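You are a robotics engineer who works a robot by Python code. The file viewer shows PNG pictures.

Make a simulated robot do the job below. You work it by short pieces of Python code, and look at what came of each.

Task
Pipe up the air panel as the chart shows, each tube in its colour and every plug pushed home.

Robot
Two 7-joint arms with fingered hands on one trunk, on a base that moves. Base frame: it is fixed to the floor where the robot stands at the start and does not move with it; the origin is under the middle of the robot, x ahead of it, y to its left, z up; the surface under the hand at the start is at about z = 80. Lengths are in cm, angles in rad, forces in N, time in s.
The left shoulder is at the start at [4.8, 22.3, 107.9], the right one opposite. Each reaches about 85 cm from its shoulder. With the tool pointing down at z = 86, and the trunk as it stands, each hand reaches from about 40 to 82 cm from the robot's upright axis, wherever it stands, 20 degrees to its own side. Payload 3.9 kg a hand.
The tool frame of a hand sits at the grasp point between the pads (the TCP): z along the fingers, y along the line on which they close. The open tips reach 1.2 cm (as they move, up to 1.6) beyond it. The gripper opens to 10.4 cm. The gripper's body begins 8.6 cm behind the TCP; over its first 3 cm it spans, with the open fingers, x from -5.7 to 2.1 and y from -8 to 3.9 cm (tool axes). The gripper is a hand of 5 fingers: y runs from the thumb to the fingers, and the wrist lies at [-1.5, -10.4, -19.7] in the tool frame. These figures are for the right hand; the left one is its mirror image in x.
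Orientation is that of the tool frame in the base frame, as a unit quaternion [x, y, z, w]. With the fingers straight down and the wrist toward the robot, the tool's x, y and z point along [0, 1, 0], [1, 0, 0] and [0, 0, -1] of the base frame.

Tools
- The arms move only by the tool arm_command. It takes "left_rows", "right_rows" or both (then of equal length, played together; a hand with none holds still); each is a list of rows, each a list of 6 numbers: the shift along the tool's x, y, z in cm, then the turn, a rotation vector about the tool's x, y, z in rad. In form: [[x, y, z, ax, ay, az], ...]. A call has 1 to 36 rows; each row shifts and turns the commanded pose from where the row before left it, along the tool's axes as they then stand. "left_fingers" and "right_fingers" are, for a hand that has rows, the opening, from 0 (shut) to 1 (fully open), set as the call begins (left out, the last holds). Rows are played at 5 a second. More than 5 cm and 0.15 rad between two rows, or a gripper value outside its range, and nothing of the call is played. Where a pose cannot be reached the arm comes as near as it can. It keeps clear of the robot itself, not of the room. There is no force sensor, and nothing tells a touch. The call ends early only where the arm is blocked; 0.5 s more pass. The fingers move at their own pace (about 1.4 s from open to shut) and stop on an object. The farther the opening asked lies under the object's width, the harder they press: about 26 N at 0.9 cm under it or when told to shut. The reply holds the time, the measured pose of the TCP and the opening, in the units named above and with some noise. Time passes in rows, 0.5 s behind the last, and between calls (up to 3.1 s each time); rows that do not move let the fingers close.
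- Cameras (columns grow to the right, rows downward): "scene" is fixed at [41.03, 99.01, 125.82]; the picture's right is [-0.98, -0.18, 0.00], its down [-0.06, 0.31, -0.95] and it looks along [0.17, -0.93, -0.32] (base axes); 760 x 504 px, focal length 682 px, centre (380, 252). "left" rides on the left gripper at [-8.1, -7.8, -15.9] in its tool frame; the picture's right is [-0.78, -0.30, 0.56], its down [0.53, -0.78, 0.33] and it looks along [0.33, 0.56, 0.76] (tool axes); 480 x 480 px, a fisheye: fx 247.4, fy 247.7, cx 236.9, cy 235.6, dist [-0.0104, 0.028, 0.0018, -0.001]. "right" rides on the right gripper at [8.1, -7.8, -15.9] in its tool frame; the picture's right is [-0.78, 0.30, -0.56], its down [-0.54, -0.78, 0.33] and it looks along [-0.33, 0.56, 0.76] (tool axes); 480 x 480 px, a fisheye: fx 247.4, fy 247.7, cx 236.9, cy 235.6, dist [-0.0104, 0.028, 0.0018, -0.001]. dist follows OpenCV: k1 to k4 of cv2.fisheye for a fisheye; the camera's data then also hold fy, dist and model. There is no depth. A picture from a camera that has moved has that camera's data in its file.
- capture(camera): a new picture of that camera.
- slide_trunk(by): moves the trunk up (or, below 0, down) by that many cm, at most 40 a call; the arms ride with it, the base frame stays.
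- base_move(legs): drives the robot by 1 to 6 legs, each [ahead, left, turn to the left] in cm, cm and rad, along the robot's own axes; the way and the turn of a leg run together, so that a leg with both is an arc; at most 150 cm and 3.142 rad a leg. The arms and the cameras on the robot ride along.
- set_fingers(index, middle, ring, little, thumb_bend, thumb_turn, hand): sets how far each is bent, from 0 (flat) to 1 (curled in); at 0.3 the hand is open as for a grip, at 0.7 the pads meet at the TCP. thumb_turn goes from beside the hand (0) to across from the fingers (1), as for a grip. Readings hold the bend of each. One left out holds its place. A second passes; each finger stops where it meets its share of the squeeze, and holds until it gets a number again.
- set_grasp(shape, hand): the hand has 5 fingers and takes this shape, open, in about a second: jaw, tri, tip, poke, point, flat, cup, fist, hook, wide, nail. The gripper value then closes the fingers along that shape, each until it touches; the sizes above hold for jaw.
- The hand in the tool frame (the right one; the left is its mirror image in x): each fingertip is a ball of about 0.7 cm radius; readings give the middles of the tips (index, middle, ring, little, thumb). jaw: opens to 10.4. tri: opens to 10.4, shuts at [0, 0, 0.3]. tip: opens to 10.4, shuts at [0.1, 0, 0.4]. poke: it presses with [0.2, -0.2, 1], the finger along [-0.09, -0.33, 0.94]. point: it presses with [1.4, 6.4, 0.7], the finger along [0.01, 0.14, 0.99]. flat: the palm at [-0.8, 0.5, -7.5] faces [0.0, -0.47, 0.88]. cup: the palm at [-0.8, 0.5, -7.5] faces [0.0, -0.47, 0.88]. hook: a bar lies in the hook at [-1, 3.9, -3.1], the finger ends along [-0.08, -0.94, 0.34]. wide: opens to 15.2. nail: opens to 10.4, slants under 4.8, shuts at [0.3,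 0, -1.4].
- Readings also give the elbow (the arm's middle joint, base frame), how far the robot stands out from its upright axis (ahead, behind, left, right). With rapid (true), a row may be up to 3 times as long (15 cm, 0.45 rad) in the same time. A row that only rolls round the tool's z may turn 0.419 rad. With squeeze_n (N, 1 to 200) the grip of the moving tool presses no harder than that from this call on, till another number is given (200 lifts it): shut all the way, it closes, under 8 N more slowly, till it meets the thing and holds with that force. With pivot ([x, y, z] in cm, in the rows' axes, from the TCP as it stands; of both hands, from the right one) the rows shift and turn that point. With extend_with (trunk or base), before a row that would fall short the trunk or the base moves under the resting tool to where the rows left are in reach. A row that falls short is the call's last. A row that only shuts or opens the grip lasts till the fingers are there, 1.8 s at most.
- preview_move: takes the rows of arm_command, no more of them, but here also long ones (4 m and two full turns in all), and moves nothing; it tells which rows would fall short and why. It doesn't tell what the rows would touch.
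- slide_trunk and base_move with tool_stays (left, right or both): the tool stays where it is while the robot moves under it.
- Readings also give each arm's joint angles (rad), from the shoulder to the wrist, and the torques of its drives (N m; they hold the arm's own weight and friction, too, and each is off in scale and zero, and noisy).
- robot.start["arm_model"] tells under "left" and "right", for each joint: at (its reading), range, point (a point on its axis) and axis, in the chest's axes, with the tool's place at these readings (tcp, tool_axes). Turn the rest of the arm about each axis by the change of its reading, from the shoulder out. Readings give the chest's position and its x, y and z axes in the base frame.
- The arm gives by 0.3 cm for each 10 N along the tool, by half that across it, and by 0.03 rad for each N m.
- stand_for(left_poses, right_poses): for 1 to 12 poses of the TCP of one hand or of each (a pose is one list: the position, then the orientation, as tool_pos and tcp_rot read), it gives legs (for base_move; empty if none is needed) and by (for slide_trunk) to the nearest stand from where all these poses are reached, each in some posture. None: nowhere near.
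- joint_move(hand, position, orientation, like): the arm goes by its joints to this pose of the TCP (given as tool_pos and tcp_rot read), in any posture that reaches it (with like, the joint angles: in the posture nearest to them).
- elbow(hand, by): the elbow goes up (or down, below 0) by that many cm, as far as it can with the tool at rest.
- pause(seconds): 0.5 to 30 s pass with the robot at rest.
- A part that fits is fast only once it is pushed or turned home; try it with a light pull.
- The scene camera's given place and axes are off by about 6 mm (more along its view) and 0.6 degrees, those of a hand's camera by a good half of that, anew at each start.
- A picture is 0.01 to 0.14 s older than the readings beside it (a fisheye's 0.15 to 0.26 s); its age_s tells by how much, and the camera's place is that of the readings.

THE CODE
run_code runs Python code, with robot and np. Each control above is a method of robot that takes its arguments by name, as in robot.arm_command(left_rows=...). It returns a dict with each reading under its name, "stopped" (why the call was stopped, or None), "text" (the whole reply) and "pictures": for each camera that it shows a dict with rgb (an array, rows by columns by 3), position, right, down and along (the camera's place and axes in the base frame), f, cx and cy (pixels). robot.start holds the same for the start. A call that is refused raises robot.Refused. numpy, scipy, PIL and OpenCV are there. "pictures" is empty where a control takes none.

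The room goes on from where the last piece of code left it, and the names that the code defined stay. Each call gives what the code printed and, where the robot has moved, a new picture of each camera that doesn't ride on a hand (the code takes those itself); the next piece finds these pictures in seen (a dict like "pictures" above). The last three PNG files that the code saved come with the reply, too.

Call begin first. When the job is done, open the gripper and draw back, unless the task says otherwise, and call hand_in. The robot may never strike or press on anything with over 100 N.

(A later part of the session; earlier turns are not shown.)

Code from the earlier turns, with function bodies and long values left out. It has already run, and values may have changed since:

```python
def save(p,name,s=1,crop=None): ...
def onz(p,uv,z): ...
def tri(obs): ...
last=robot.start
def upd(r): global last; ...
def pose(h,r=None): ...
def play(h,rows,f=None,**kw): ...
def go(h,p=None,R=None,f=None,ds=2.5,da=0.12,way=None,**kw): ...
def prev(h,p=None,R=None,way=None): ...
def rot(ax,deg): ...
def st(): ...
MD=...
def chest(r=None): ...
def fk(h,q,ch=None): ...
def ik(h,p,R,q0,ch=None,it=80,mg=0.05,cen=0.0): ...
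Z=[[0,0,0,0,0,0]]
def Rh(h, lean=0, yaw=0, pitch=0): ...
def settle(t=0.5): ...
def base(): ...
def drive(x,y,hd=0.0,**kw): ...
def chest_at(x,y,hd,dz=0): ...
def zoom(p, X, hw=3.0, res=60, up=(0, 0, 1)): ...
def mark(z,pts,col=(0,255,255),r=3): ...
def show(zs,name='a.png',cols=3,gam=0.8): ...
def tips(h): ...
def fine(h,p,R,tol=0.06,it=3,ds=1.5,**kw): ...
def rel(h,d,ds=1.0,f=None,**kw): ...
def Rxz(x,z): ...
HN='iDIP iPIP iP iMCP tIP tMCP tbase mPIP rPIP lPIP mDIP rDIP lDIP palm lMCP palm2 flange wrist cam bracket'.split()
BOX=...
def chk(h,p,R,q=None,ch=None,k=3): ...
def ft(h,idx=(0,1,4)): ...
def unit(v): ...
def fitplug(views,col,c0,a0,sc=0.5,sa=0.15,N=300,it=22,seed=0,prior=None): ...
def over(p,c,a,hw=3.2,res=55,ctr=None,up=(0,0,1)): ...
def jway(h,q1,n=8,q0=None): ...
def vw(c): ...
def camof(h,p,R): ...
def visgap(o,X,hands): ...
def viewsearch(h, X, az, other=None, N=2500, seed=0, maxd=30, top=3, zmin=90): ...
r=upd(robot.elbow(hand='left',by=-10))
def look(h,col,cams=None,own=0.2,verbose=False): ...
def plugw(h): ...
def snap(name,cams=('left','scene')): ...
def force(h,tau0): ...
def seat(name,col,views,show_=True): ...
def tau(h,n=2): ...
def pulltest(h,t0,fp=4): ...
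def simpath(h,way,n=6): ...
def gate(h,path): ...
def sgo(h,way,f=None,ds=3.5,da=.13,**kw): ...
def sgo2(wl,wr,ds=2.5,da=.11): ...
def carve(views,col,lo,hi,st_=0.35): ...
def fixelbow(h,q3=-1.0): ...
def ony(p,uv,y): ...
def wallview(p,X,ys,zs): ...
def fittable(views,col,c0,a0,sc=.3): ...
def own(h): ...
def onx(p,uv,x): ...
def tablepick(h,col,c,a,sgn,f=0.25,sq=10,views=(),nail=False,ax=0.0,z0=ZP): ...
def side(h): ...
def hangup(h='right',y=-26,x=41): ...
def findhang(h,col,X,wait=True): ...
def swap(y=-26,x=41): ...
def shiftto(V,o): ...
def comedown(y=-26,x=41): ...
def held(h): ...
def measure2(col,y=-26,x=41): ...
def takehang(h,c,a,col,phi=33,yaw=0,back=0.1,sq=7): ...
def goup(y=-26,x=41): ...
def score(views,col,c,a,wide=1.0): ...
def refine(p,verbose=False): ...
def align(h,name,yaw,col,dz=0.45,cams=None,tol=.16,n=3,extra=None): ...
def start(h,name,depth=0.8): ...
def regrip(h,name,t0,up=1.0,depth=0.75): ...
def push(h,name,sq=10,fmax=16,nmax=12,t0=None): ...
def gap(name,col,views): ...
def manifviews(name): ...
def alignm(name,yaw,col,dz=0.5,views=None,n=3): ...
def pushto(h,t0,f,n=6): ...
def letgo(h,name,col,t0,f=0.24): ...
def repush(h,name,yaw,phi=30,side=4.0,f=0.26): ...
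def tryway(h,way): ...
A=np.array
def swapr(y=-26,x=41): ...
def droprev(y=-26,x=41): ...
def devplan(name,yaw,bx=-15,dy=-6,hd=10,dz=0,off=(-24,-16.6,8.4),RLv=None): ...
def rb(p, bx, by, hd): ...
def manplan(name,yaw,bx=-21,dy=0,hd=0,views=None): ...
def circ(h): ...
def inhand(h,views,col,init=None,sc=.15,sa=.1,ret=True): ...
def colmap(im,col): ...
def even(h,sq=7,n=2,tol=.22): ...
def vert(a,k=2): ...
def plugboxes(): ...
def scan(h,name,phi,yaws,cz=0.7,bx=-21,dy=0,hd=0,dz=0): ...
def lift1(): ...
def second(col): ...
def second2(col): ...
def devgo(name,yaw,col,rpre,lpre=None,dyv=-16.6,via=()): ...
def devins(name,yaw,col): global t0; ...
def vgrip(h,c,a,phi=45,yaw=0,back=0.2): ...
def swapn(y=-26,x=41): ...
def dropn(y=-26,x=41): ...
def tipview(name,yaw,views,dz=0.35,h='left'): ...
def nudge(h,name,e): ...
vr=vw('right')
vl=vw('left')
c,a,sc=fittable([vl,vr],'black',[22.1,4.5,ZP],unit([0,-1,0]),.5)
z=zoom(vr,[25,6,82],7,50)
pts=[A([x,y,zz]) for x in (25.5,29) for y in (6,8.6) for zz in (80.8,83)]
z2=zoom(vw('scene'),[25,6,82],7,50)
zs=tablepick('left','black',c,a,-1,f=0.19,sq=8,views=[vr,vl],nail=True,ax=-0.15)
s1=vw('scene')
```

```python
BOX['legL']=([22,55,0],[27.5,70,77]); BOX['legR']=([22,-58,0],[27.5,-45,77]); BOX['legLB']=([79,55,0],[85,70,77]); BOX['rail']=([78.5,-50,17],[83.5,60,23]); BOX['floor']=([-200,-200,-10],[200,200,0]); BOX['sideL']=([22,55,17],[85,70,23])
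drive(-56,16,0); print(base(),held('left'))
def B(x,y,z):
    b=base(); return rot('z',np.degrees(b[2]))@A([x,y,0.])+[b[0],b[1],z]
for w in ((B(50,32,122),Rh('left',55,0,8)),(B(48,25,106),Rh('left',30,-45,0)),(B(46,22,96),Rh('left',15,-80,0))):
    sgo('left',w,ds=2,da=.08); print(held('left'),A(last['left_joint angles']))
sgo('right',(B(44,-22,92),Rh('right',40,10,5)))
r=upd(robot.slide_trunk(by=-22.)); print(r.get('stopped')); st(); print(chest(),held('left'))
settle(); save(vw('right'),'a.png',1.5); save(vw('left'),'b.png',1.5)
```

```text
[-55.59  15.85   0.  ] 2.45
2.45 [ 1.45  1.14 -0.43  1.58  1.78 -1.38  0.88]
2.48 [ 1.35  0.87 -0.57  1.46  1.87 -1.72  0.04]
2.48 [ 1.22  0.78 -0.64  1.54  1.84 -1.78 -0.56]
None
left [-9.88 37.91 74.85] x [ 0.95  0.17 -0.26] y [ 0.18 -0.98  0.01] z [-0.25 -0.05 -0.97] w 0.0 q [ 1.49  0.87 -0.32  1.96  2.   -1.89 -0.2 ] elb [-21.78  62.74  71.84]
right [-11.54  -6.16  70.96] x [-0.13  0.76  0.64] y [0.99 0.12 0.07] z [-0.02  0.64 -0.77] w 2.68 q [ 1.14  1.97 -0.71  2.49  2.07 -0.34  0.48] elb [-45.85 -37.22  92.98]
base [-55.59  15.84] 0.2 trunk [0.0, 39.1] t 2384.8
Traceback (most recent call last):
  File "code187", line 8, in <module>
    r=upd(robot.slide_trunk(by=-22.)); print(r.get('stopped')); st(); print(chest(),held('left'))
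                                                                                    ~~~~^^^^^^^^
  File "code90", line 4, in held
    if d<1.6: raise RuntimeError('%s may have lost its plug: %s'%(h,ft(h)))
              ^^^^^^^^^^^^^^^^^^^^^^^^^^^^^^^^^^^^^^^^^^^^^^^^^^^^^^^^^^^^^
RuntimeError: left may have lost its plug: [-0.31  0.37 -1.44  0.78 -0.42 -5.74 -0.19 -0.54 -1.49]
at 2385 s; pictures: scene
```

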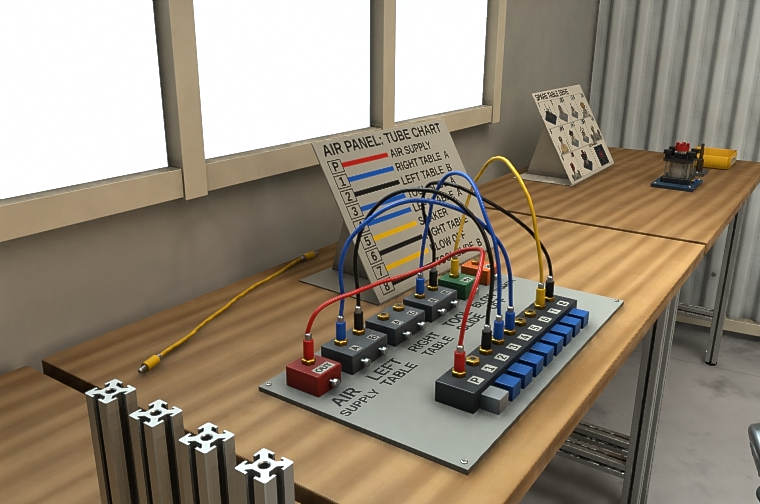

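```python
play('left',Z,0.3); settle(); vr=vw('right'); vl=vw('left'); save(vr,'a.png',2); save(vl,'b.png',2); print(chest(),last['stands out'])
```

```text
(array([-43.68,  15.82,  84.63]), array([[ 0.86, -0.  ,  0.51],
       [ 0.  ,  1.  ,  0.  ],
       [-0.51,  0.  ,  0.86]])) [55.9, 46.6, 54.8, 60.7]
at 2387 s; pictures: scene, a.png, b.png
```

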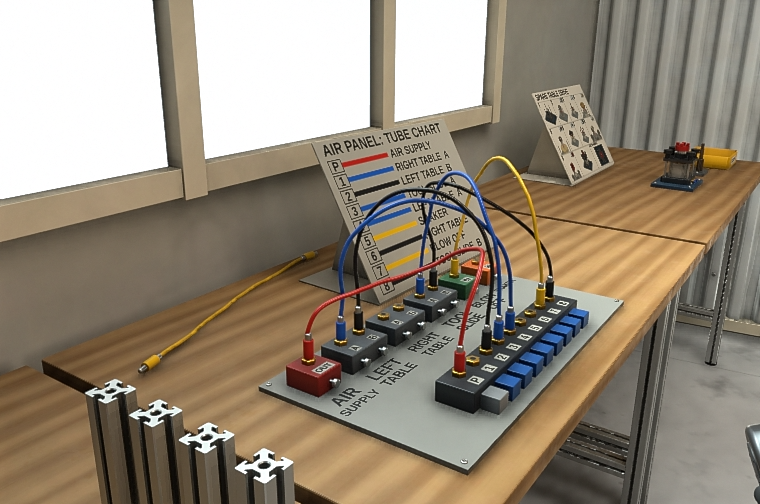

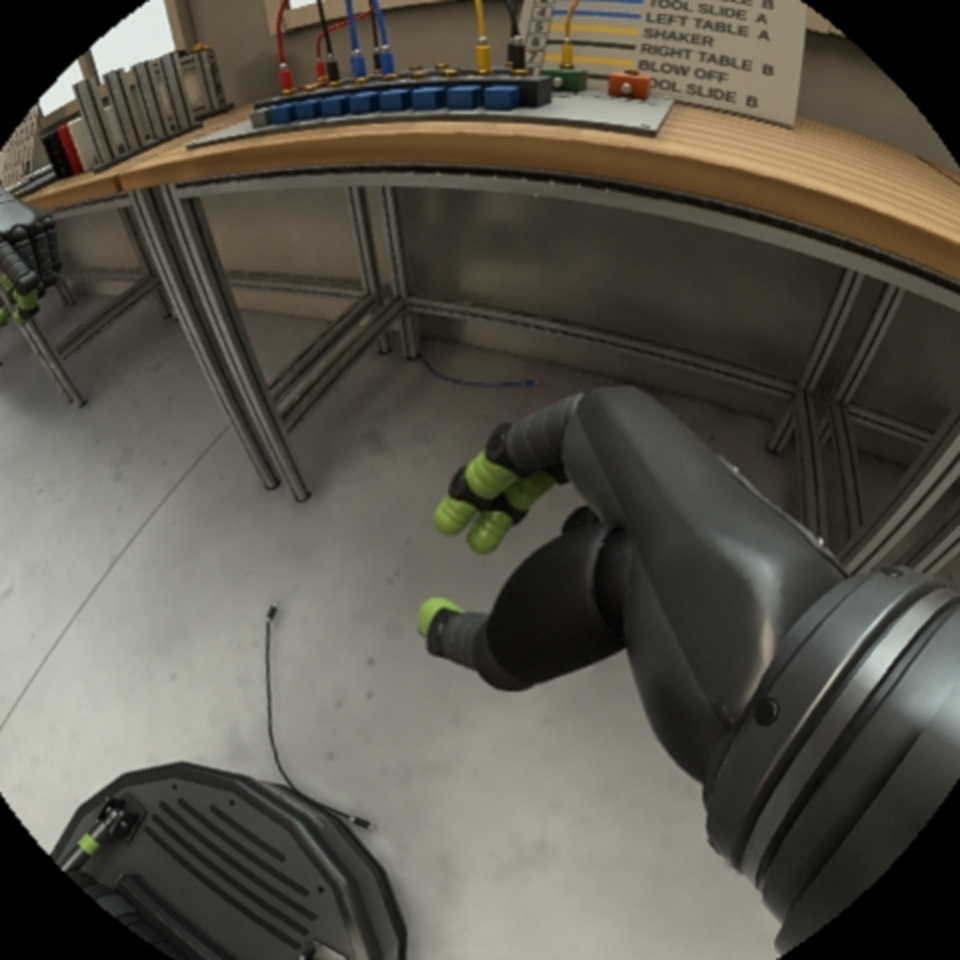

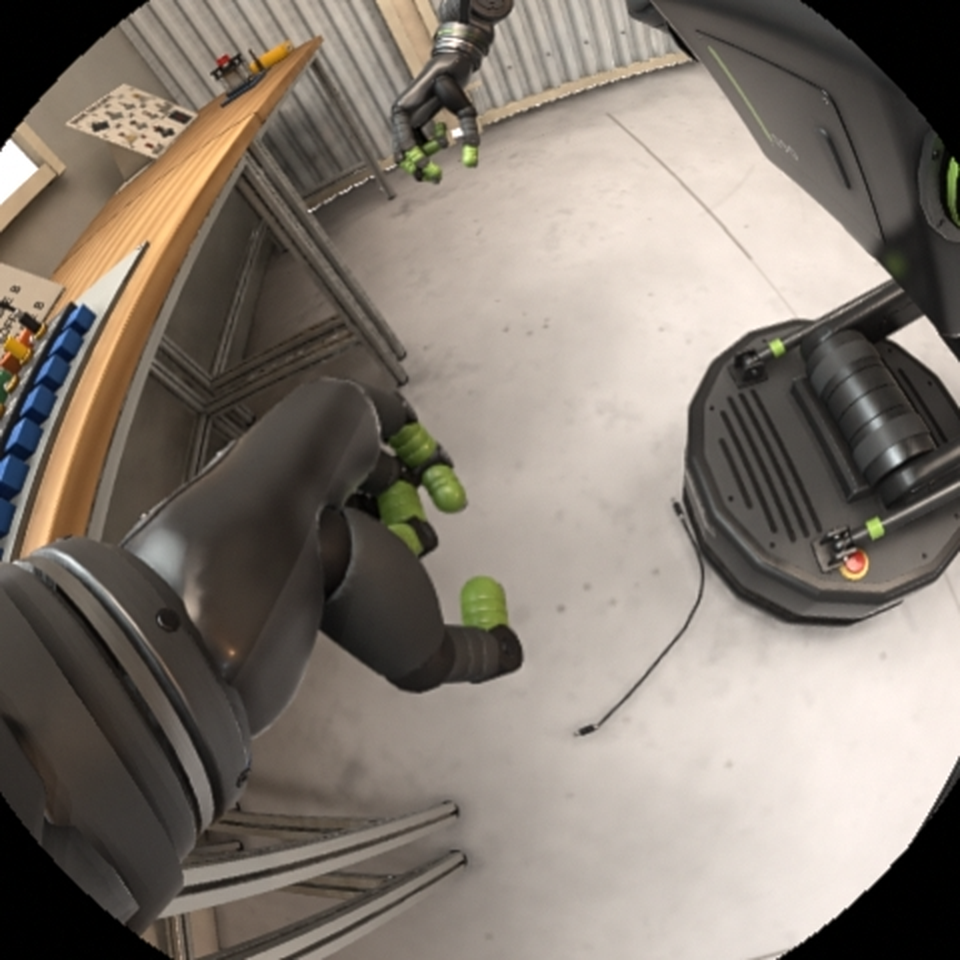

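```python
for nm,ul,ur in (('p1',(586,731),(272,612)),('p2',(678,508),(361,822)),('mid',(700,590),(285,775))):
    print(nm,onz(vl,A(ul)/2,0.65),onz(vr,A(ur)/2,0.65),tri([(vl,A(ul)/2),(vr,A(ur)/2)]) if nm!='mid' else '')
print('estop',onz(vl,A((855,565))/2,20))
q=A(last['left_joint angles']); P=fk('left',q)[2]; print(P-np.r_[base()[:2],0]); print(MD['left']['rg'].T)
sh=P[1]; print('upper',np.linalg.norm(P[3]-P[1]),'fore',np.linalg.norm(P[5]-P[3]))
qq=q.copy()
for j4 in (0.03,0.1,0.2,0.3,0.4,0.5):
    qq[3]=j4; PP=fk('left',qq)[2]; print(j4,np.linalg.norm(PP[5]-PP[1]).round(2),end='; ')
print(); print((pose('left')[1].T@(P[5]-pose('left')[0])),(pose('left')[1].T@(P[6]-pose('left')[0])))
print([onz(vl,A(u)/2,z_).round(1)-np.r_[base()[:2],0] for u in ((684,480),(700,560),(790,620)) for z_ in (5,20)])
```

```text
p1 [-2.97 46.1   0.65] [-3.08 46.02  0.65] (array([-3.  , 46.1 ,  0.51]), array([0.05, 0.05]))
p2 [-29.77   8.92   0.65] [-29.62   9.28   0.65] (array([-29.61,   9.15,   1.22]), array([0.06, 0.06]))
mid [-28.98  25.99   0.65] [-29.32  25.25   0.65] 
estop [-50.7   34.31  20.  ]
[[15.23 15.6  82.64]
 [15.21 22.56 82.63]
 [20.38 30.05 78.94]
 [33.95 47.15 71.64]
 [40.22 43.84 78.54]
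 [50.26 34.14 93.62]
 [49.76 30.65 89.4 ]]
[[-1.15 -0.4  -2.57  0.03 -2.86 -2.01 -3.  ]
 [ 2.97  2.57  2.57  2.51  2.86  2.01  3.  ]]
upper 32.81630361198466 fore 30.309306435893163
0.03 63.05; 0.1 63.12; 0.2 63.08; 0.3 62.89; 0.4 62.54; 0.5 62.03; 
[  1.4  -10.75 -19.96] [  1.42  -7.43 -15.58]
[array([ 23.49, -10.35,   5.  ]), array([26.39, -3.55, 20.  ]), array([25.69,  5.75,  5.  ]), array([28.19,  9.85, 20.  ]), array([13.19, 21.25,  5.  ]), array([17.79, 22.75, 20.  ])]
at 2387 s; pictures: none, as the robot has not moved
```

```python
def fitflat(views,col,c0,a0,z0=0.65,sc=.4,zs=.15):
    pr_=lambda c,a:0.05*((c[:,2]-z0)/zs)**2+0.05*(a[:,2]/.05)**2
    rs=[fitplug(views,col,np.array([c0[0],c0[1],z0],float),a0,[sc,sc,.05],.1,seed=k,it=14,prior=pr_) for k in (0,1)]
    return max(rs,key=lambda r:r[2].mean())
a=unit(onz(vr,A((372,826))/2,.65)-onz(vr,A((350,818))/2,.65)); print(a)
c,a,sc=fitflat([vl,vr],'black',[-29.7,9.1],a); print(c,a,sc); cB,aB=c,a
drive(-66,15.8,0); drive(-66,-20,0); print(base())
def floorpose(h,c,a,sgn,th=7,dz=0):
    s=1 if h=='right' else -1
    R=Rxz(sgn*A([a[0],a[1],0]),[0,0,-1]); R=R@rot('x',th*1.0); 
    if R[2,1]>0: R=R@rot('x',-2*th)
    return A([c[0],c[1],0.72+1.7*np.sin(np.radians(th))+dz])-R@[.22*s,0,-1.48],R
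p,R=floorpose('left',c,a,-1); print(p,R, p+R@[1.4,-10.75,-19.96])
for b in ((-61,-20,0),(-62,-18,0),(-60,-21,0),(-63,-20,0)):
    ch=chest_at(*b); q,n=ik('left',p,R,A([0.3,.2,0,.5,0,-.5,0]),ch=ch,cen=.2); print(b,q,round(n,4),fk('left',q,ch)[2][[3,5]]-[b[0],b[1],0])
```

```text
[ 0.16 -0.99  0.  ]
[-29.62   9.32   0.66] [ 0.11 -0.99 -0.  ] [0.4  0.72]
[-65.74 -20.89   0.  ]
[-29.83   9.51  -0.54] [[-0.11  0.99 -0.12]
 [ 0.99  0.11 -0.01]
 [ 0.   -0.12 -0.99]] [-38.17  10.01  20.58]
(-61, -20, 0) [ 0.62  0.15 -0.49  0.11  0.4   0.34  0.22] 0.0079 [[19.4  26.31 50.39]
 [23.1  30.09 20.54]]
(-62, -18, 0) [ 0.62  0.11 -0.29  0.13  0.26  0.31  0.15] 0.0054 [[19.71 25.39 50.33]
 [24.09 28.11 20.46]]
(-60, -21, 0) [ 0.61  0.16 -0.57  0.11  0.45  0.36  0.25] 0.0081 [[18.89 26.81 50.38]
 [22.1  31.09 20.55]]
(-63, -20, 0) [ 0.64  0.18 -0.82  0.18  0.84  0.29  0.1 ] 0.055 [[19.74 27.06 50.53]
 [25.2  30.18 20.88]]
at 2390 s; pictures: scene
```

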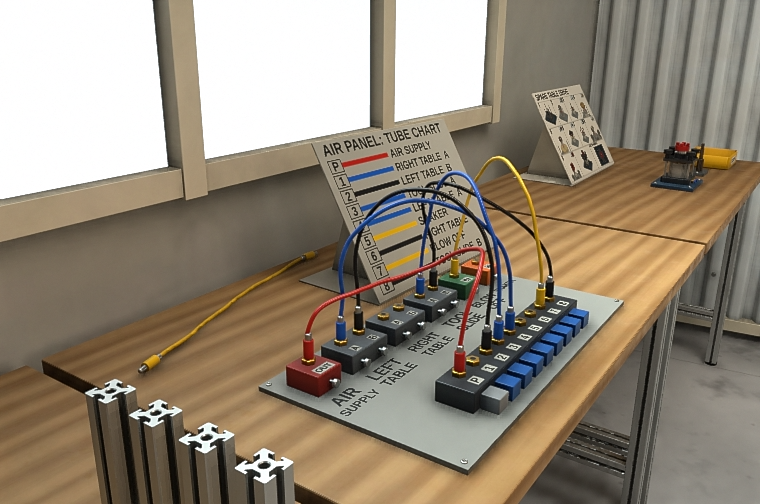

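```python
drive(-59.5,-18.5,0); print(base(),chest()[0])
QD=A([0.3,.2,0,.9,0,-.3,0])
p,R=floorpose('left',cB,aB,-1,8)
q1,n=ik('left',p+[3,1,20],R,QD,cen=.2); print(q1,n,A(last['left_joint angles']))
w=jway('left',q1,n=10); 
for x in w: print((x[0]-np.r_[base()[:2],0]).round(0),end=' ')
path=simpath('left',w); print(gate('left',path)); print(prev('left',way=w)[:600])
```

```text
[-59.83 -18.12   0.01] [-47.75 -18.31  84.64]
[-0.06  0.34 -0.1   1.73  0.02 -0.62  0.41] 2.8963761050712114e-08 [ 1.49  0.87 -0.32  1.96  1.99 -1.89 -0.21]
[50. 21. 70.] [53. 19. 65.] [55. 19. 58.] [56. 19. 52.] [56. 20. 45.] [54. 22. 38.] [51. 24. 32.] [46. 26. 27.] [40. 27. 23.] [33. 29. 19.] (16.4, 'table', 'palm', [-4.8, 0.8, 58.4])
every row is in reach
left fingertips at the last pose, as now bent (base frame): [[-17.6, 19.8, 20.6], [-19.3, 21.5, 24.2], [-19.0, 23.1, 25.1], [-18.6, 24.1, 25.7], [-21.9, 21.2, 21.3]]
at 2392 s; pictures: scene
```

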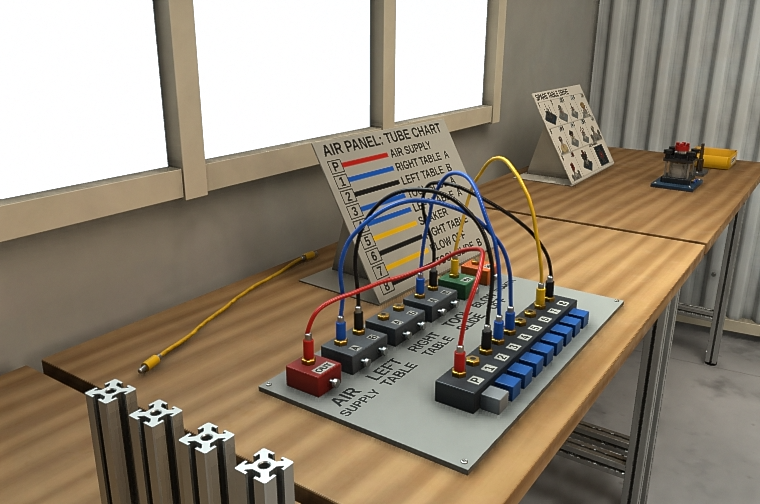

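```python
sgo('left',w,f=0.22,ds=3,da=.12); st(); settle(); v1=vw('left'); save(v1,'a.png',1.5)
c,a,sc=fitflat([v1],'black',cB,aB,zs=.03); print(c,a,sc)
for th in (6,8,10,13):
    p,R=floorpose('left',c,a,-1,th); print(th,prev('left',way=[(p+[1,.5,8],R),(p,R)])[:420])
```

```text
left [-26.83  10.18  19.46] x [-0.11  0.99 -0.  ] y [ 0.98  0.11 -0.14] z [-0.14 -0.01 -0.99] w 2.27 q [-0.02  0.51 -0.28  1.73 -0.09 -0.62  0.74] elb [-58.4   19.5   57.25]
right [-15.35 -40.19  70.87] x [-0.14  0.75  0.64] y [0.99 0.12 0.06] z [-0.03  0.64 -0.76] w 2.68 q [ 1.13  1.96 -0.7   2.48  2.07 -0.34  0.48] elb [-49.46 -71.34  92.8 ]
base [-59.83 -18.12] 0.6 trunk [-0.1, 39.1] t 2399.4
[-29.58   9.27   0.65] [ 0.1 -1.  -0. ] [0.81]
6 every row is in reach
left fingertips at the last pose, as now bent (base frame): [[-21.0, 20.3, 0.5], [-22.4, 22.1, 4.2], [-22.1, 23.7, 5.0], [-21.7, 24.8, 5.7], [-24.6, 21.7, 1.1]]
8 every row is in reach
left fingertips at the last pose, as now bent (base frame): [[-21.0, 20.3, 0.5], [-22.3, 22.0, 4.2], [-22.0, 23.6, 5.1], [-21.6, 24.7, 5.8], [-24.6, 21.7, 1.3]]
10 every row is in reach
left fingertips at the last pose, as now bent (base frame): [[-21.1, 20.3, 0.5], [-22.2, 22.0, 4.3], [-21.8, 23.6, 5.1], [-21.4, 24.7, 5.8], [-24.6, 21.7, 1.4]]
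13 every row is in reach
left fingertips at the last pose, as now bent (base frame): [[-21.1, 20.3, 0.5], [-22.1, 21.9, 4.4], [-21.6, 23.5, 5.2], [-21.2, 24.6, 5.9], [-24.6, 21.7, 1.6]]
at 2400 s; pictures: scene, a.png
```

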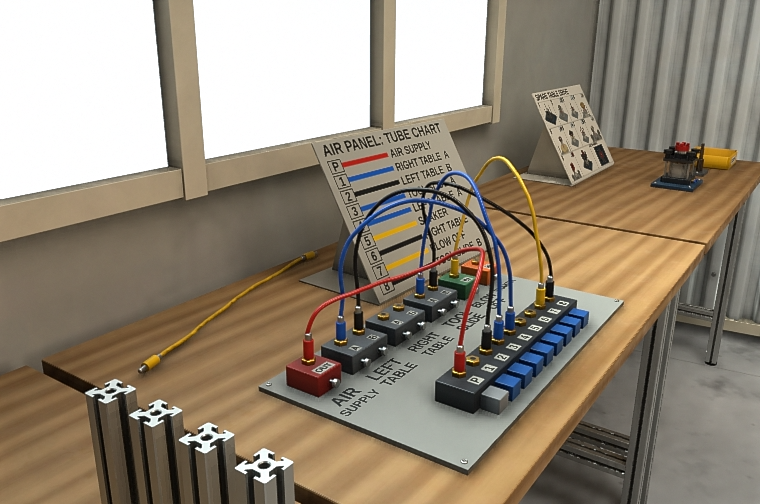

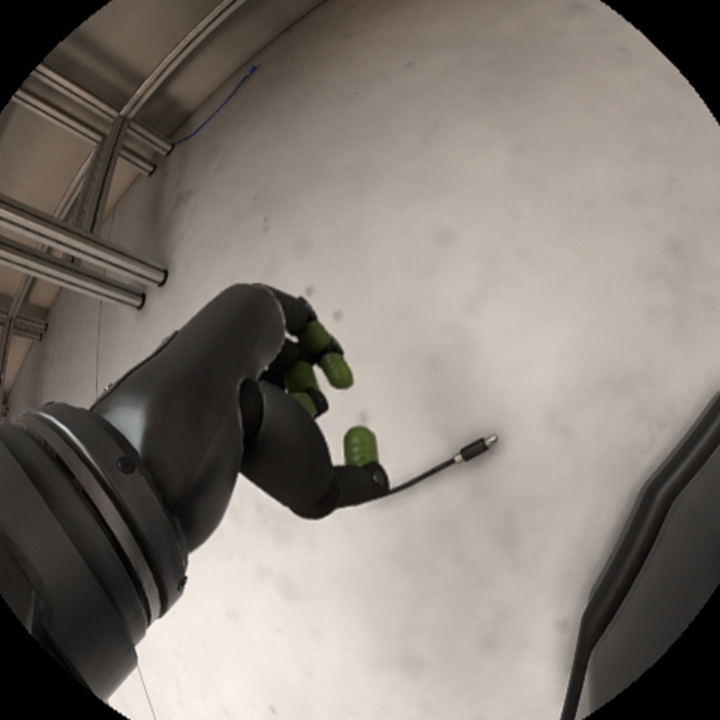

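```python
p,R=floorpose('left',c,a,-1,6)
go('left',p+[0.5,.5,7],R,ds=1.5); settle(); v2=vw('left'); print(A(last['left_joint angles']),v2['position']-np.r_[base()[:2],0])
v2['occ']=[]
c,a,sc=fitflat([v1,v2],'black',c,a); print(c,a,sc)
save(v2,'a.png',1.5); show([over(v,c,a,up=(1,0,0)) for v in (v1,v2)],'b.png')
for u in ((583,640),(640,510),(718,370)): print([(np.hypot(*(onz(v1,A(u)/1.5,z_)[:2]-base()[:2]))).round(1) for z_ in (0,5,10,15,20)])
```

```text
[ 0.16  0.24 -0.19  1.07 -0.35 -0.15  0.73] [24.96 19.16 23.39]
[-29.55   9.2    0.66] [ 0.1  -0.99  0.  ] [0.78 0.56]
[np.float64(24.4), np.float64(25.0), np.float64(25.9), np.float64(27.1), np.float64(28.4)]
[np.float64(23.5), np.float64(25.0), np.float64(26.4), np.float64(27.9), np.float64(29.4)]
[np.float64(26.6), np.float64(27.1), np.float64(27.8), np.float64(28.7), np.float64(29.7)]
at 2403 s; pictures: scene, a.png, b.png
```

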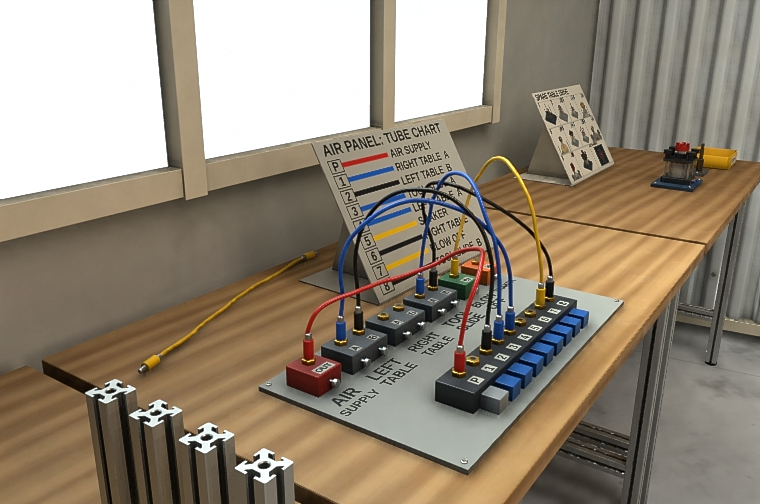

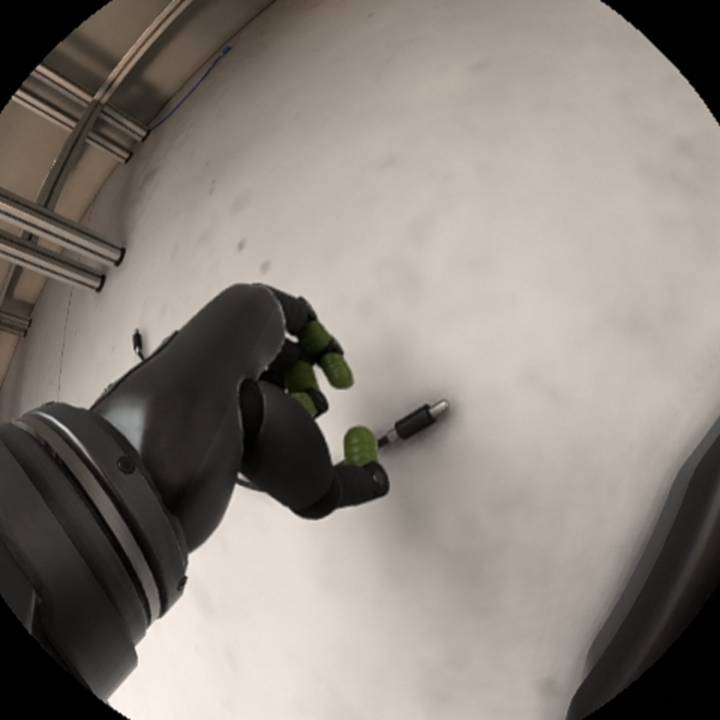

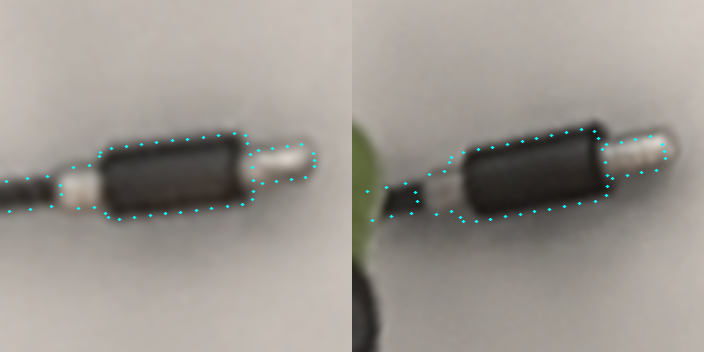

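```python
def floorpick(h,col,c,a,sgn,V,th=6,ax=-0.1,sq=8,dz=0.0):
    p,R=floorpose(h,c+ax*a,a,sgn,th); go(h,p+[0,0,2.2],R,ds=1); settle(); v=vw(h); v['occ']=[]; V=V+[v]
    c1,a1,sc=fitflat(V,col,c,a,sc=.25); print(c1,a1,sc); zs=[over(v,c1,a1,up=(1,0,0))]
    if np.linalg.norm(c1-c)>1 or sc.mean()<.25: show(zs); raise RuntimeError('doubtful')
    p,R=floorpose(h,c1+ax*a1,a1,sgn,th); fine(h,p+[0,0,.9],R,tol=.1,it=2)
    r=go(h,p+[0,0,dz],R,ds=.3); settle(); print(r.get('stopped'),pose(h)[0]-p,tips(h)[[0,4]],A(last[h+'_joint angles']))
    zs.append(zoom(vw(h),c1,3.2,55,up=(1,0,0)))
    play(h,Z,0.0,squeeze_n=sq); settle(); rel(h,[0,0,3],0.8); settle()
    print('held',last[h+'_width'],ft(h)); p,R=pose(h); zs.append(zoom(vw(h),p-R[:,2]*1.4,3.2,55,up=(1,0,0))); return zs
show(floorpick('left','black',c,a,-1,[v1,v2]),gam=.7)
```

```text
[-29.51   9.19   0.66] [ 0.11 -0.99  0.  ] [0.74 0.58 0.45]
None [-0.   -0.06  0.09] [[-27.67   9.53   0.79]
 [-31.52   8.97   1.21]] [ 0.52  0.06  0.28  0.25 -0.49  0.32  0.35]
held 0.79 [-0.3   0.98 -1.41  0.9  -0.33 -5.81 -0.19 -1.29 -1.57]
at 2414 s; pictures: scene, a.png
```

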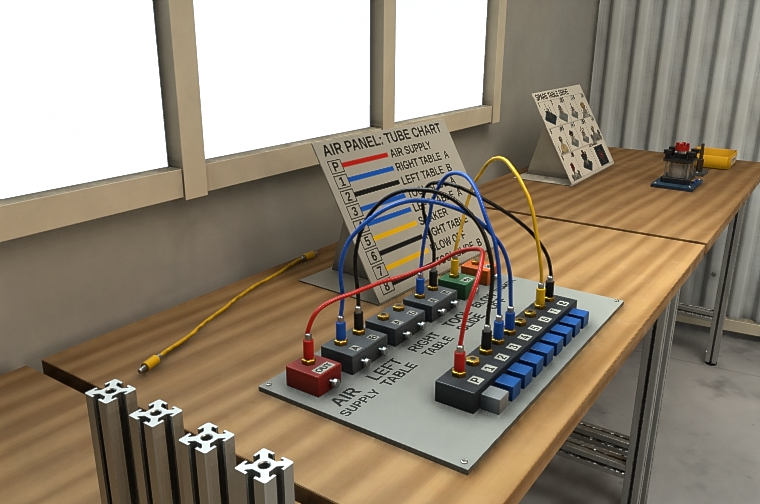

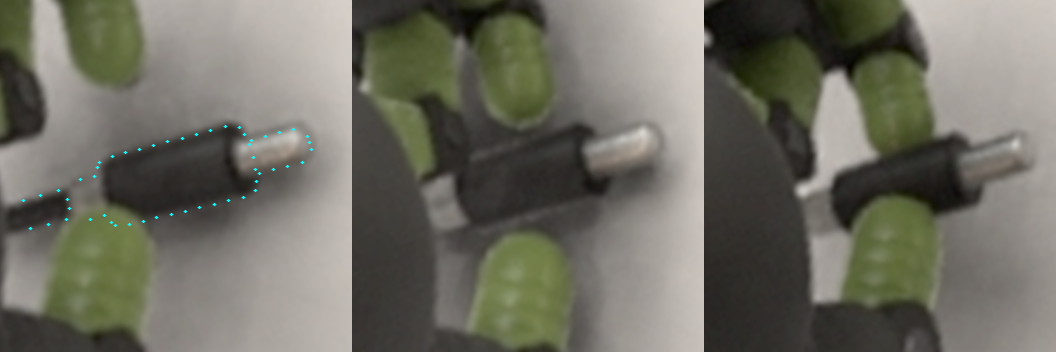

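```python
way=[(B(37,29,14),Rh('left',18,0,5)),(B(46,29,30),Rh('left',45,0,25)),(B(53,27,45),Rh('left',72,0,48)),(B(58,23,56),Rh('left',88,0,62))]
tryway('left',way)
for w in way:
    go('left',*w,ds=1.8,da=.07); print(held('left'),A(last['left_joint angles']))
st()
pR,RR=B(50,-14,40),Rh('right',30,5,38); q1,n=ik('right',pR,RR,QD,cen=.3); print(q1,n); w=jway('right',q1,n=8)
print([(x[0]-np.r_[base()[:2],0]).round(0) for x in w]); sgo('right',w,ds=3); st(); settle()
vr=vw('right'); vl=vw('left'); save(vr,'a.png',2); save(vl,'b.png',1.5)
```

```text
[-23.13  11.27  14.  ] [ 0.18  0.58 -0.44  1.21 -0.17  0.13  1.06] x [ 0.    0.95 -0.31] err 0.00 margin 0.98
[-14.13  11.36  30.  ] [ 0.08  0.68 -0.25  1.48  0.07  0.38  1.29] x [ 0.    0.71 -0.71] err 0.00 margin 1.04
[-7.11  9.43 45.  ] [0.04 0.38 0.02 1.81 0.27 0.23 1.34] x [-0.    0.31 -0.95] err 0.00 margin 0.70
[-2.07  5.48 56.  ] [ 0.19 -0.15  0.14  2.1   0.21 -0.17  1.24] x [-0.    0.03 -1.  ] err 0.00 margin 0.26
(4.1, 'floor', 'iDIP', [-28.5, 9.8, 4.4]) every row is in reach
left fingertips at the last pose, as now bent (base frame): [[0.2, 7.7, 56.4], [-3.5, 10.5, 55.2], [-4.0, 11.0, 53.6], [-4.3, 11.4, 52.4], [-1.8, 6.5, 56.2]]
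2.25 [ 0.18  0.58 -0.44  1.21 -0.15  0.13  1.04]
2.25 [ 0.06  0.67 -0.21  1.49  0.02  0.38  1.32]
2.25 [0.04 0.38 0.03 1.81 0.25 0.23 1.37]
2.25 [ 0.18 -0.12  0.13  2.11  0.09 -0.17  1.37]
left [-2.23  5.23 55.94] x [-0.    0.04 -1.  ] y [0.47 0.88 0.04] z [ 0.88 -0.47 -0.02] w 0.79 q [ 0.18 -0.12  0.13  2.11  0.09 -0.17  1.37] elb [-54.39   0.23  51.48]
right [-15.44 -40.22  70.89] x [-0.14  0.75  0.64] y [0.99 0.12 0.07] z [-0.03  0.64 -0.76] w 2.68 q [ 1.14  1.97 -0.7   2.49  2.07 -0.34  0.48] elb [-49.49 -70.97  92.82]
base [-59.83 -18.12] 0.6 trunk [-0.1, 39.1] t 2423.4
[ 0.02  0.14 -0.14  1.96  0.34 -0.09  0.24] 3.1060753260142854e-09
[array([ 47., -19.,  68.]), array([ 49., -16.,  66.]), array([ 51., -14.,  63.]), array([ 53., -12.,  61.]), array([ 55., -12.,  57.]), array([ 55., -12.,  52.]), array([ 54., -13.,  47.]), array([ 50., -13.,  40.])]
left [-2.2   5.31 55.91] x [-0.    0.04 -1.  ] y [0.47 0.88 0.03] z [ 0.88 -0.47 -0.02] w 0.79 q [ 0.18 -0.12  0.13  2.11  0.1  -0.16  1.37] elb [-54.48   0.28  51.57]
right [ -9.56 -31.55  39.9 ] x [-0.07  0.86  0.5 ] y [ 0.82 -0.24  0.53] z [ 0.57  0.45 -0.69] w 2.68 q [ 0.02  0.14 -0.15  1.96  0.31 -0.1   0.27] elb [-58.69 -44.83  53.16]
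base [-59.83 -18.12] 0.6 trunk [-0.1, 39.1] t 2428.3
at 2429 s; pictures: scene, a.png, b.png
```

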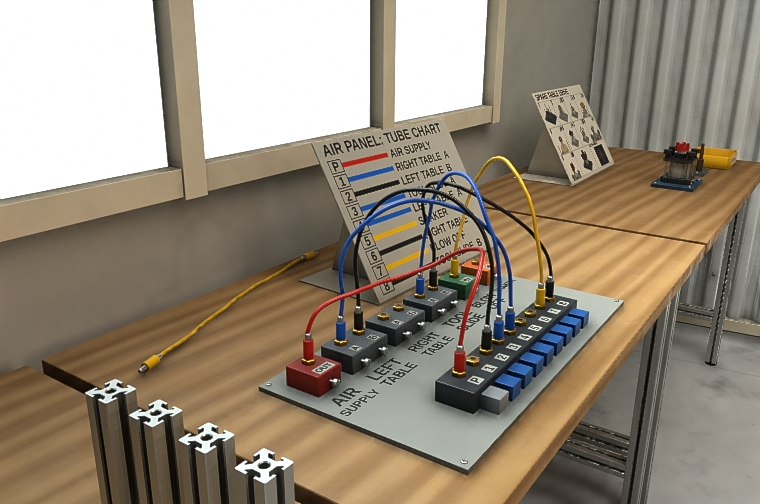

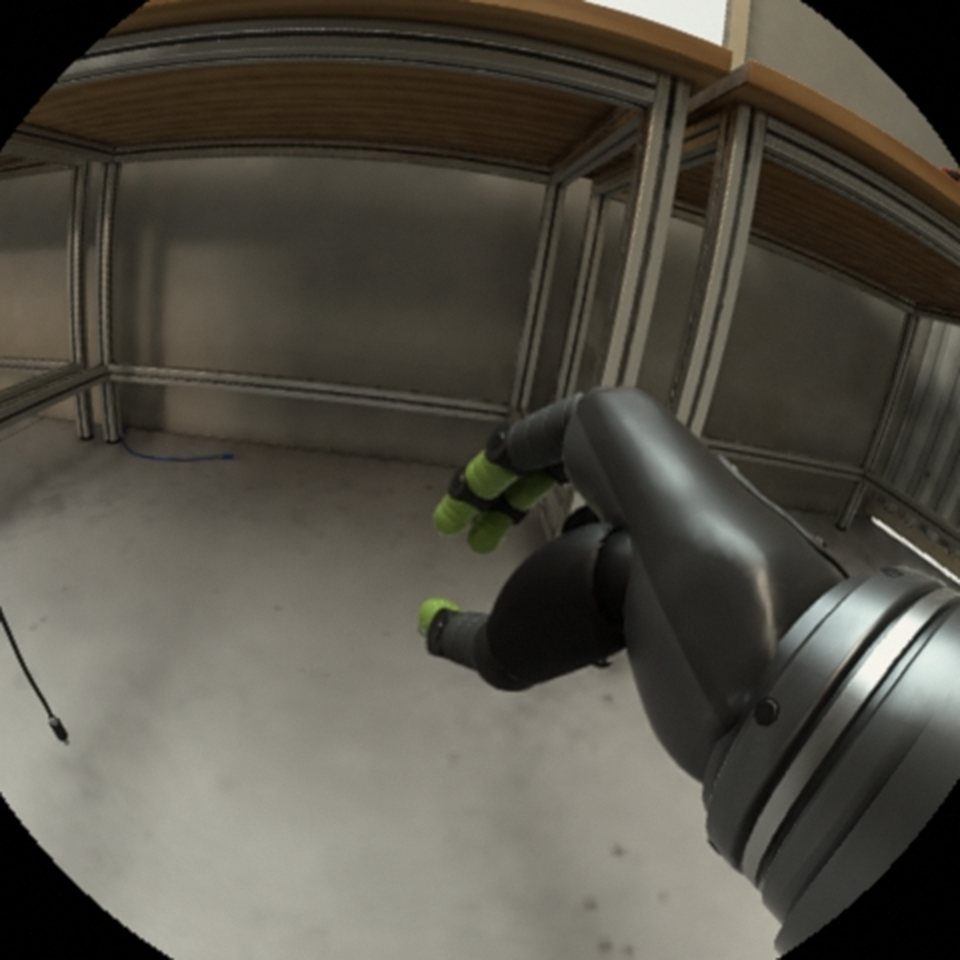

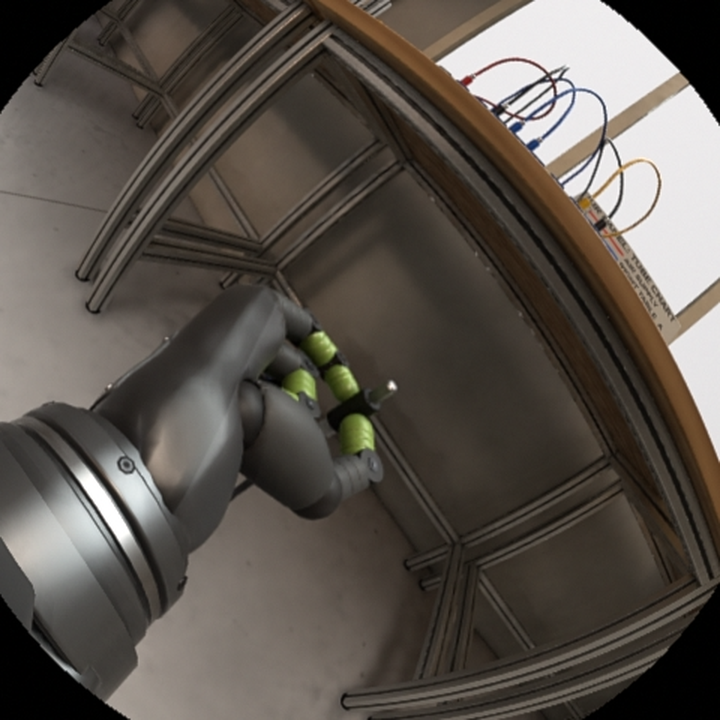

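```python
def ln(x,z,y0=-45,y1=55): return [A([x,y,z]) for y in np.arange(y0,y1,1.5)]
zs=[]
for v,yc in ((vr,-15),(vl,5)):
    z=zoom(v,[23,yc,75],12,22)
    mark(z,ln(20,80.1)+ln(20,77),(255,0,0),1); mark(z,ln(22.5,72.5)+ln(26.5,72.5),(0,255,255),1); zs.append(z)
show(zs,gam=.55)
zs=[]
for v,yc in ((vr,35),(vl,5)):
    z=zoom(v,[80,yc,12],28,10)
    mark(z,ln(79.5,22)+ln(79.5,18),(0,255,255),1); zs.append(z)
show(zs,'b.png',gam=.5)
```

```text
at 2429 s; pictures: a.png, b.png
```

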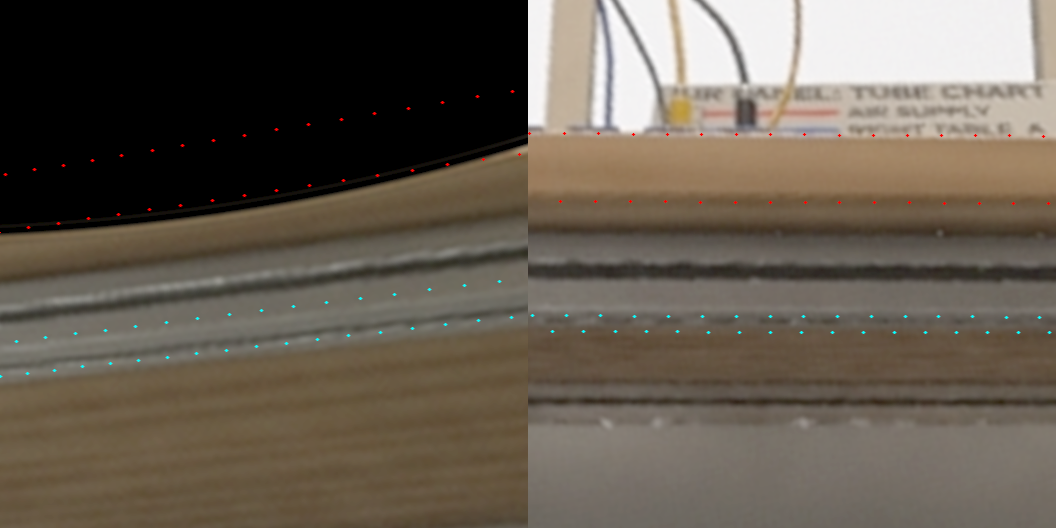

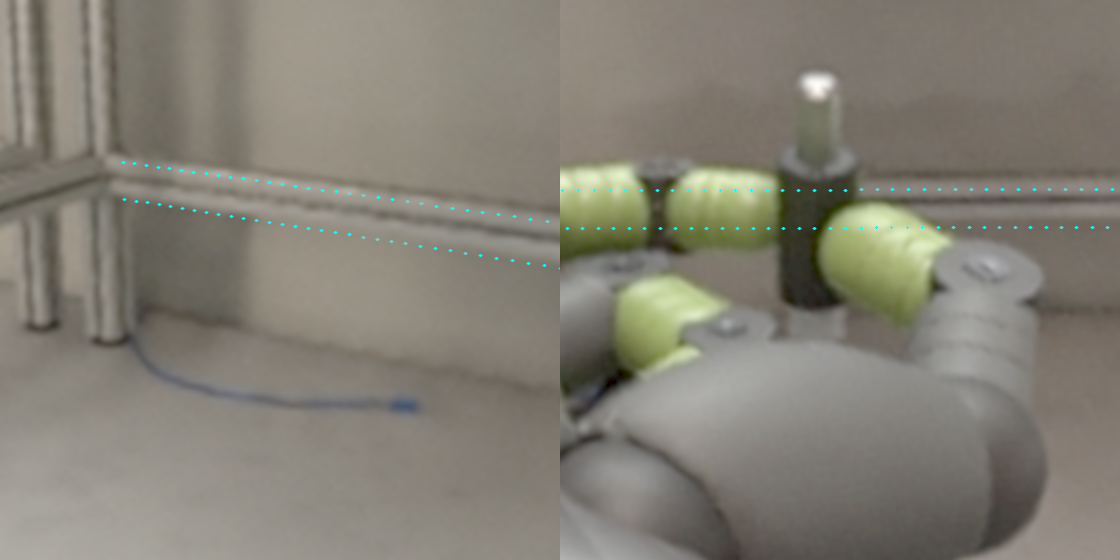

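```python
def aprongap(h,q=None,ch=None):
    q=A(last[h+'_joint angles']) if q is None else q; p,R,P,_=fk(h,q,ch)
    C=[P[1]+(P[3]-P[1])*t for t in np.linspace(0,1,12)]+[P[3]+(P[5]-P[3])*t for t in np.linspace(0,1,8)]+[p+R@[8.1*(1 if h=='right' else -1),-7.8,-15.9]]
    r=np.r_[[7]*2,[5.5]*9,7,7,[5]*6,6,3.2]; C=A(C); out=99
    for lo,hi in (((20,77),(87,80.1)),((22.6,72.6),(27,77))):
        d=np.maximum(np.maximum(A(lo)-C[:,[0,2]],C[:,[0,2]]-A(hi)),0); out=min(out,(np.linalg.norm(d,axis=1)-r).min())
    return round(float(out),1)
sgo('right',(B(56,-16,36),Rh('right',30,28,35)),ds=2.5)
drive(-59.8,16,0); drive(-32,16,0); print(base(),held('left'),aprongap('left'),aprongap('right'),last['stands out'])
settle(3); vr=vw('right'); vl=vw('left'); save(vr,'a.png',2); save(vl,'b.png',1.5)
for bx in (-14,-11,-8):
  for al,zz in ((0,54),(12,54)):
    R=rot('y',-al)@Rh('left',90,0,62); ch=chest_at(bx,16,0)
    for X in (72,74,76,78):
        q,n=ik('left',A([X,38.5,zz]),R,A([.8,0,0,.9,0,0,1.4]),ch=ch); print(bx,al,X,aprongap('left',q,ch),round(n,3),end=' | ')
    print()
```

```text
[-32.35  16.27   0.01] 2.25 14.2 25.5 [60.7, 46.6, 31.2, 52.9]
-14 0 72 6.4 0.0 | -14 0 74 4.7 0.0 | -14 0 76 2.8 0.001 | -14 0 78 -0.1 0.0 | 
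-14 12 72 5.1 0.001 | -14 12 74 2.7 0.0 | -14 12 76 -1.5 0.072 | -14 12 78 -2.8 0.156 | 
-11 0 72 5.7 0.0 | -11 0 74 4.6 0.0 | -11 0 76 3.3 0.0 | -11 0 78 1.6 0.0 | 
-11 12 72 5.2 0.0 | -11 12 74 3.7 0.0 | -11 12 76 1.8 0.0 | -11 12 78 -1.2 0.001 | 
-8 0 72 4.2 0.0 | -8 0 74 3.5 0.0 | -8 0 76 2.7 0.0 | -8 0 78 1.5 0.0 | 
-8 12 72 3.9 0.0 | -8 12 74 3.1 0.0 | -8 12 76 2.0 0.0 | -8 12 78 0.4 0.001 |
at 2438 s; pictures: scene, a.png, b.png
```

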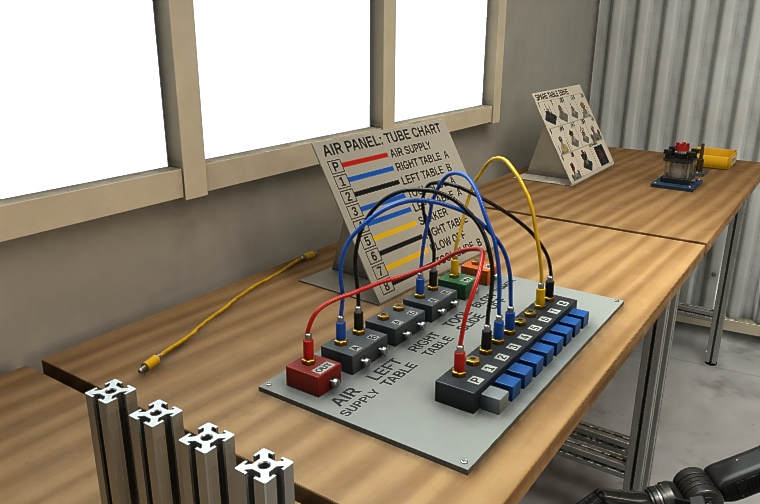

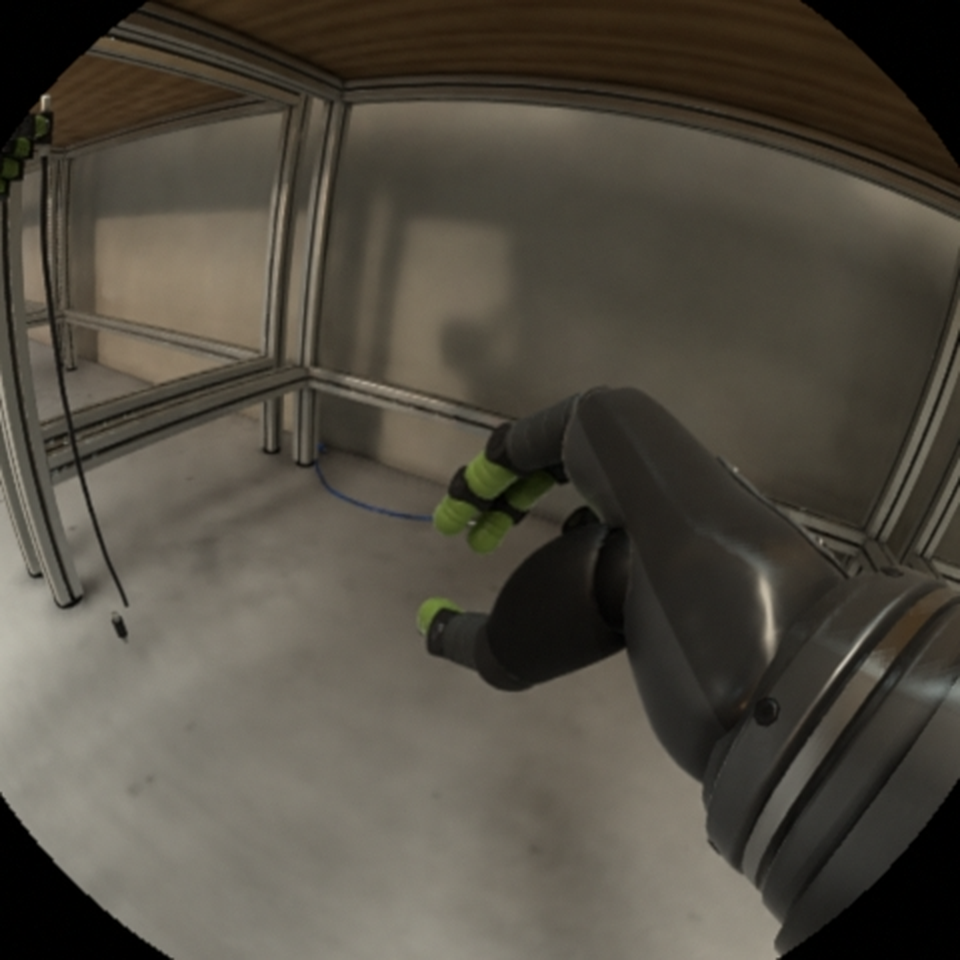

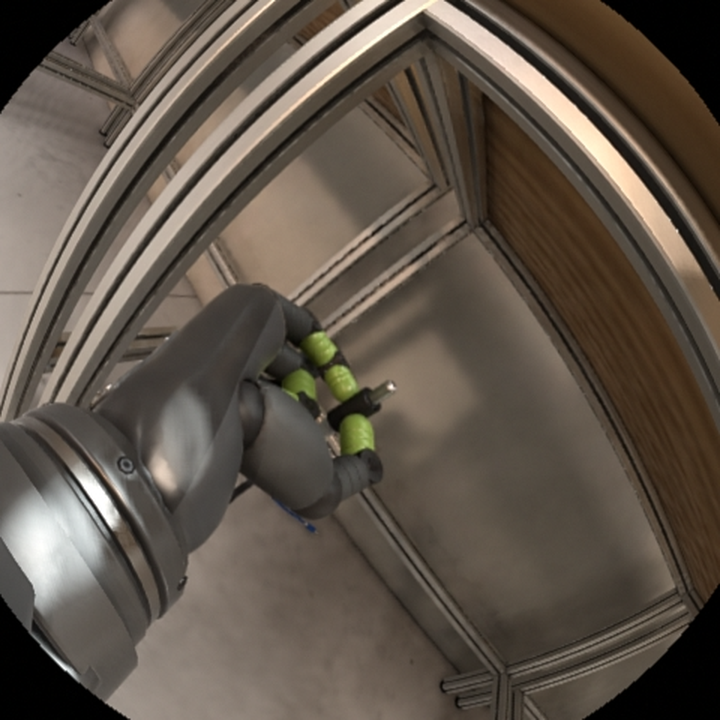

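```python
sgo('right',(B(60,-14,33),Rh('right',30,15,32)),ds=2.5)
r=drive(-11.5,16,0); print(r.get('stopped'),base(),held('left'),aprongap('left'),aprongap('right'))
RK=Rh('left',90,0,62)
def lgo(p,R=None,ds=1.5,da=.06,h='left',mg=1.2):
    R=pose(h)[1] if R is None else R; way=[(A(p,float),R)]; path=simpath(h,way); g=min(aprongap(h,q) for _,_,q in path); tx=prev(h,way=way)
    w=min(min(x for x in chk(h,pp,RR,q,k=20) if x[1] not in ('table','floor')) for pp,RR,q in path)
    if g<mg or 'every' not in tx or w[0]<1.5: raise RuntimeError('%s %s %s'%(g,w,tx[:200]))
    r=go(h,way=way,ds=ds,da=da); return aprongap(h),r.get('stopped')
print(lgo([60,39,56],RK)); print(lgo([68,39,56],RK,ds=.8)); print(held('left'),A(last['left_joint angles']))
settle(6); vr=vw('right'); save(vr,'a.png',2); show([zoom(vr,[76,38,8],22,20)],'b.png',gam=.5)
```

```text
None [-12.13  15.74   0.01] 2.25 5.4 9.2
(9.1, None)
(7.8, None)
2.25 [ 0.85 -0.04  0.06  1.41 -0.63 -0.19  2.15]
at 2455 s; pictures: scene, a.png, b.png
```

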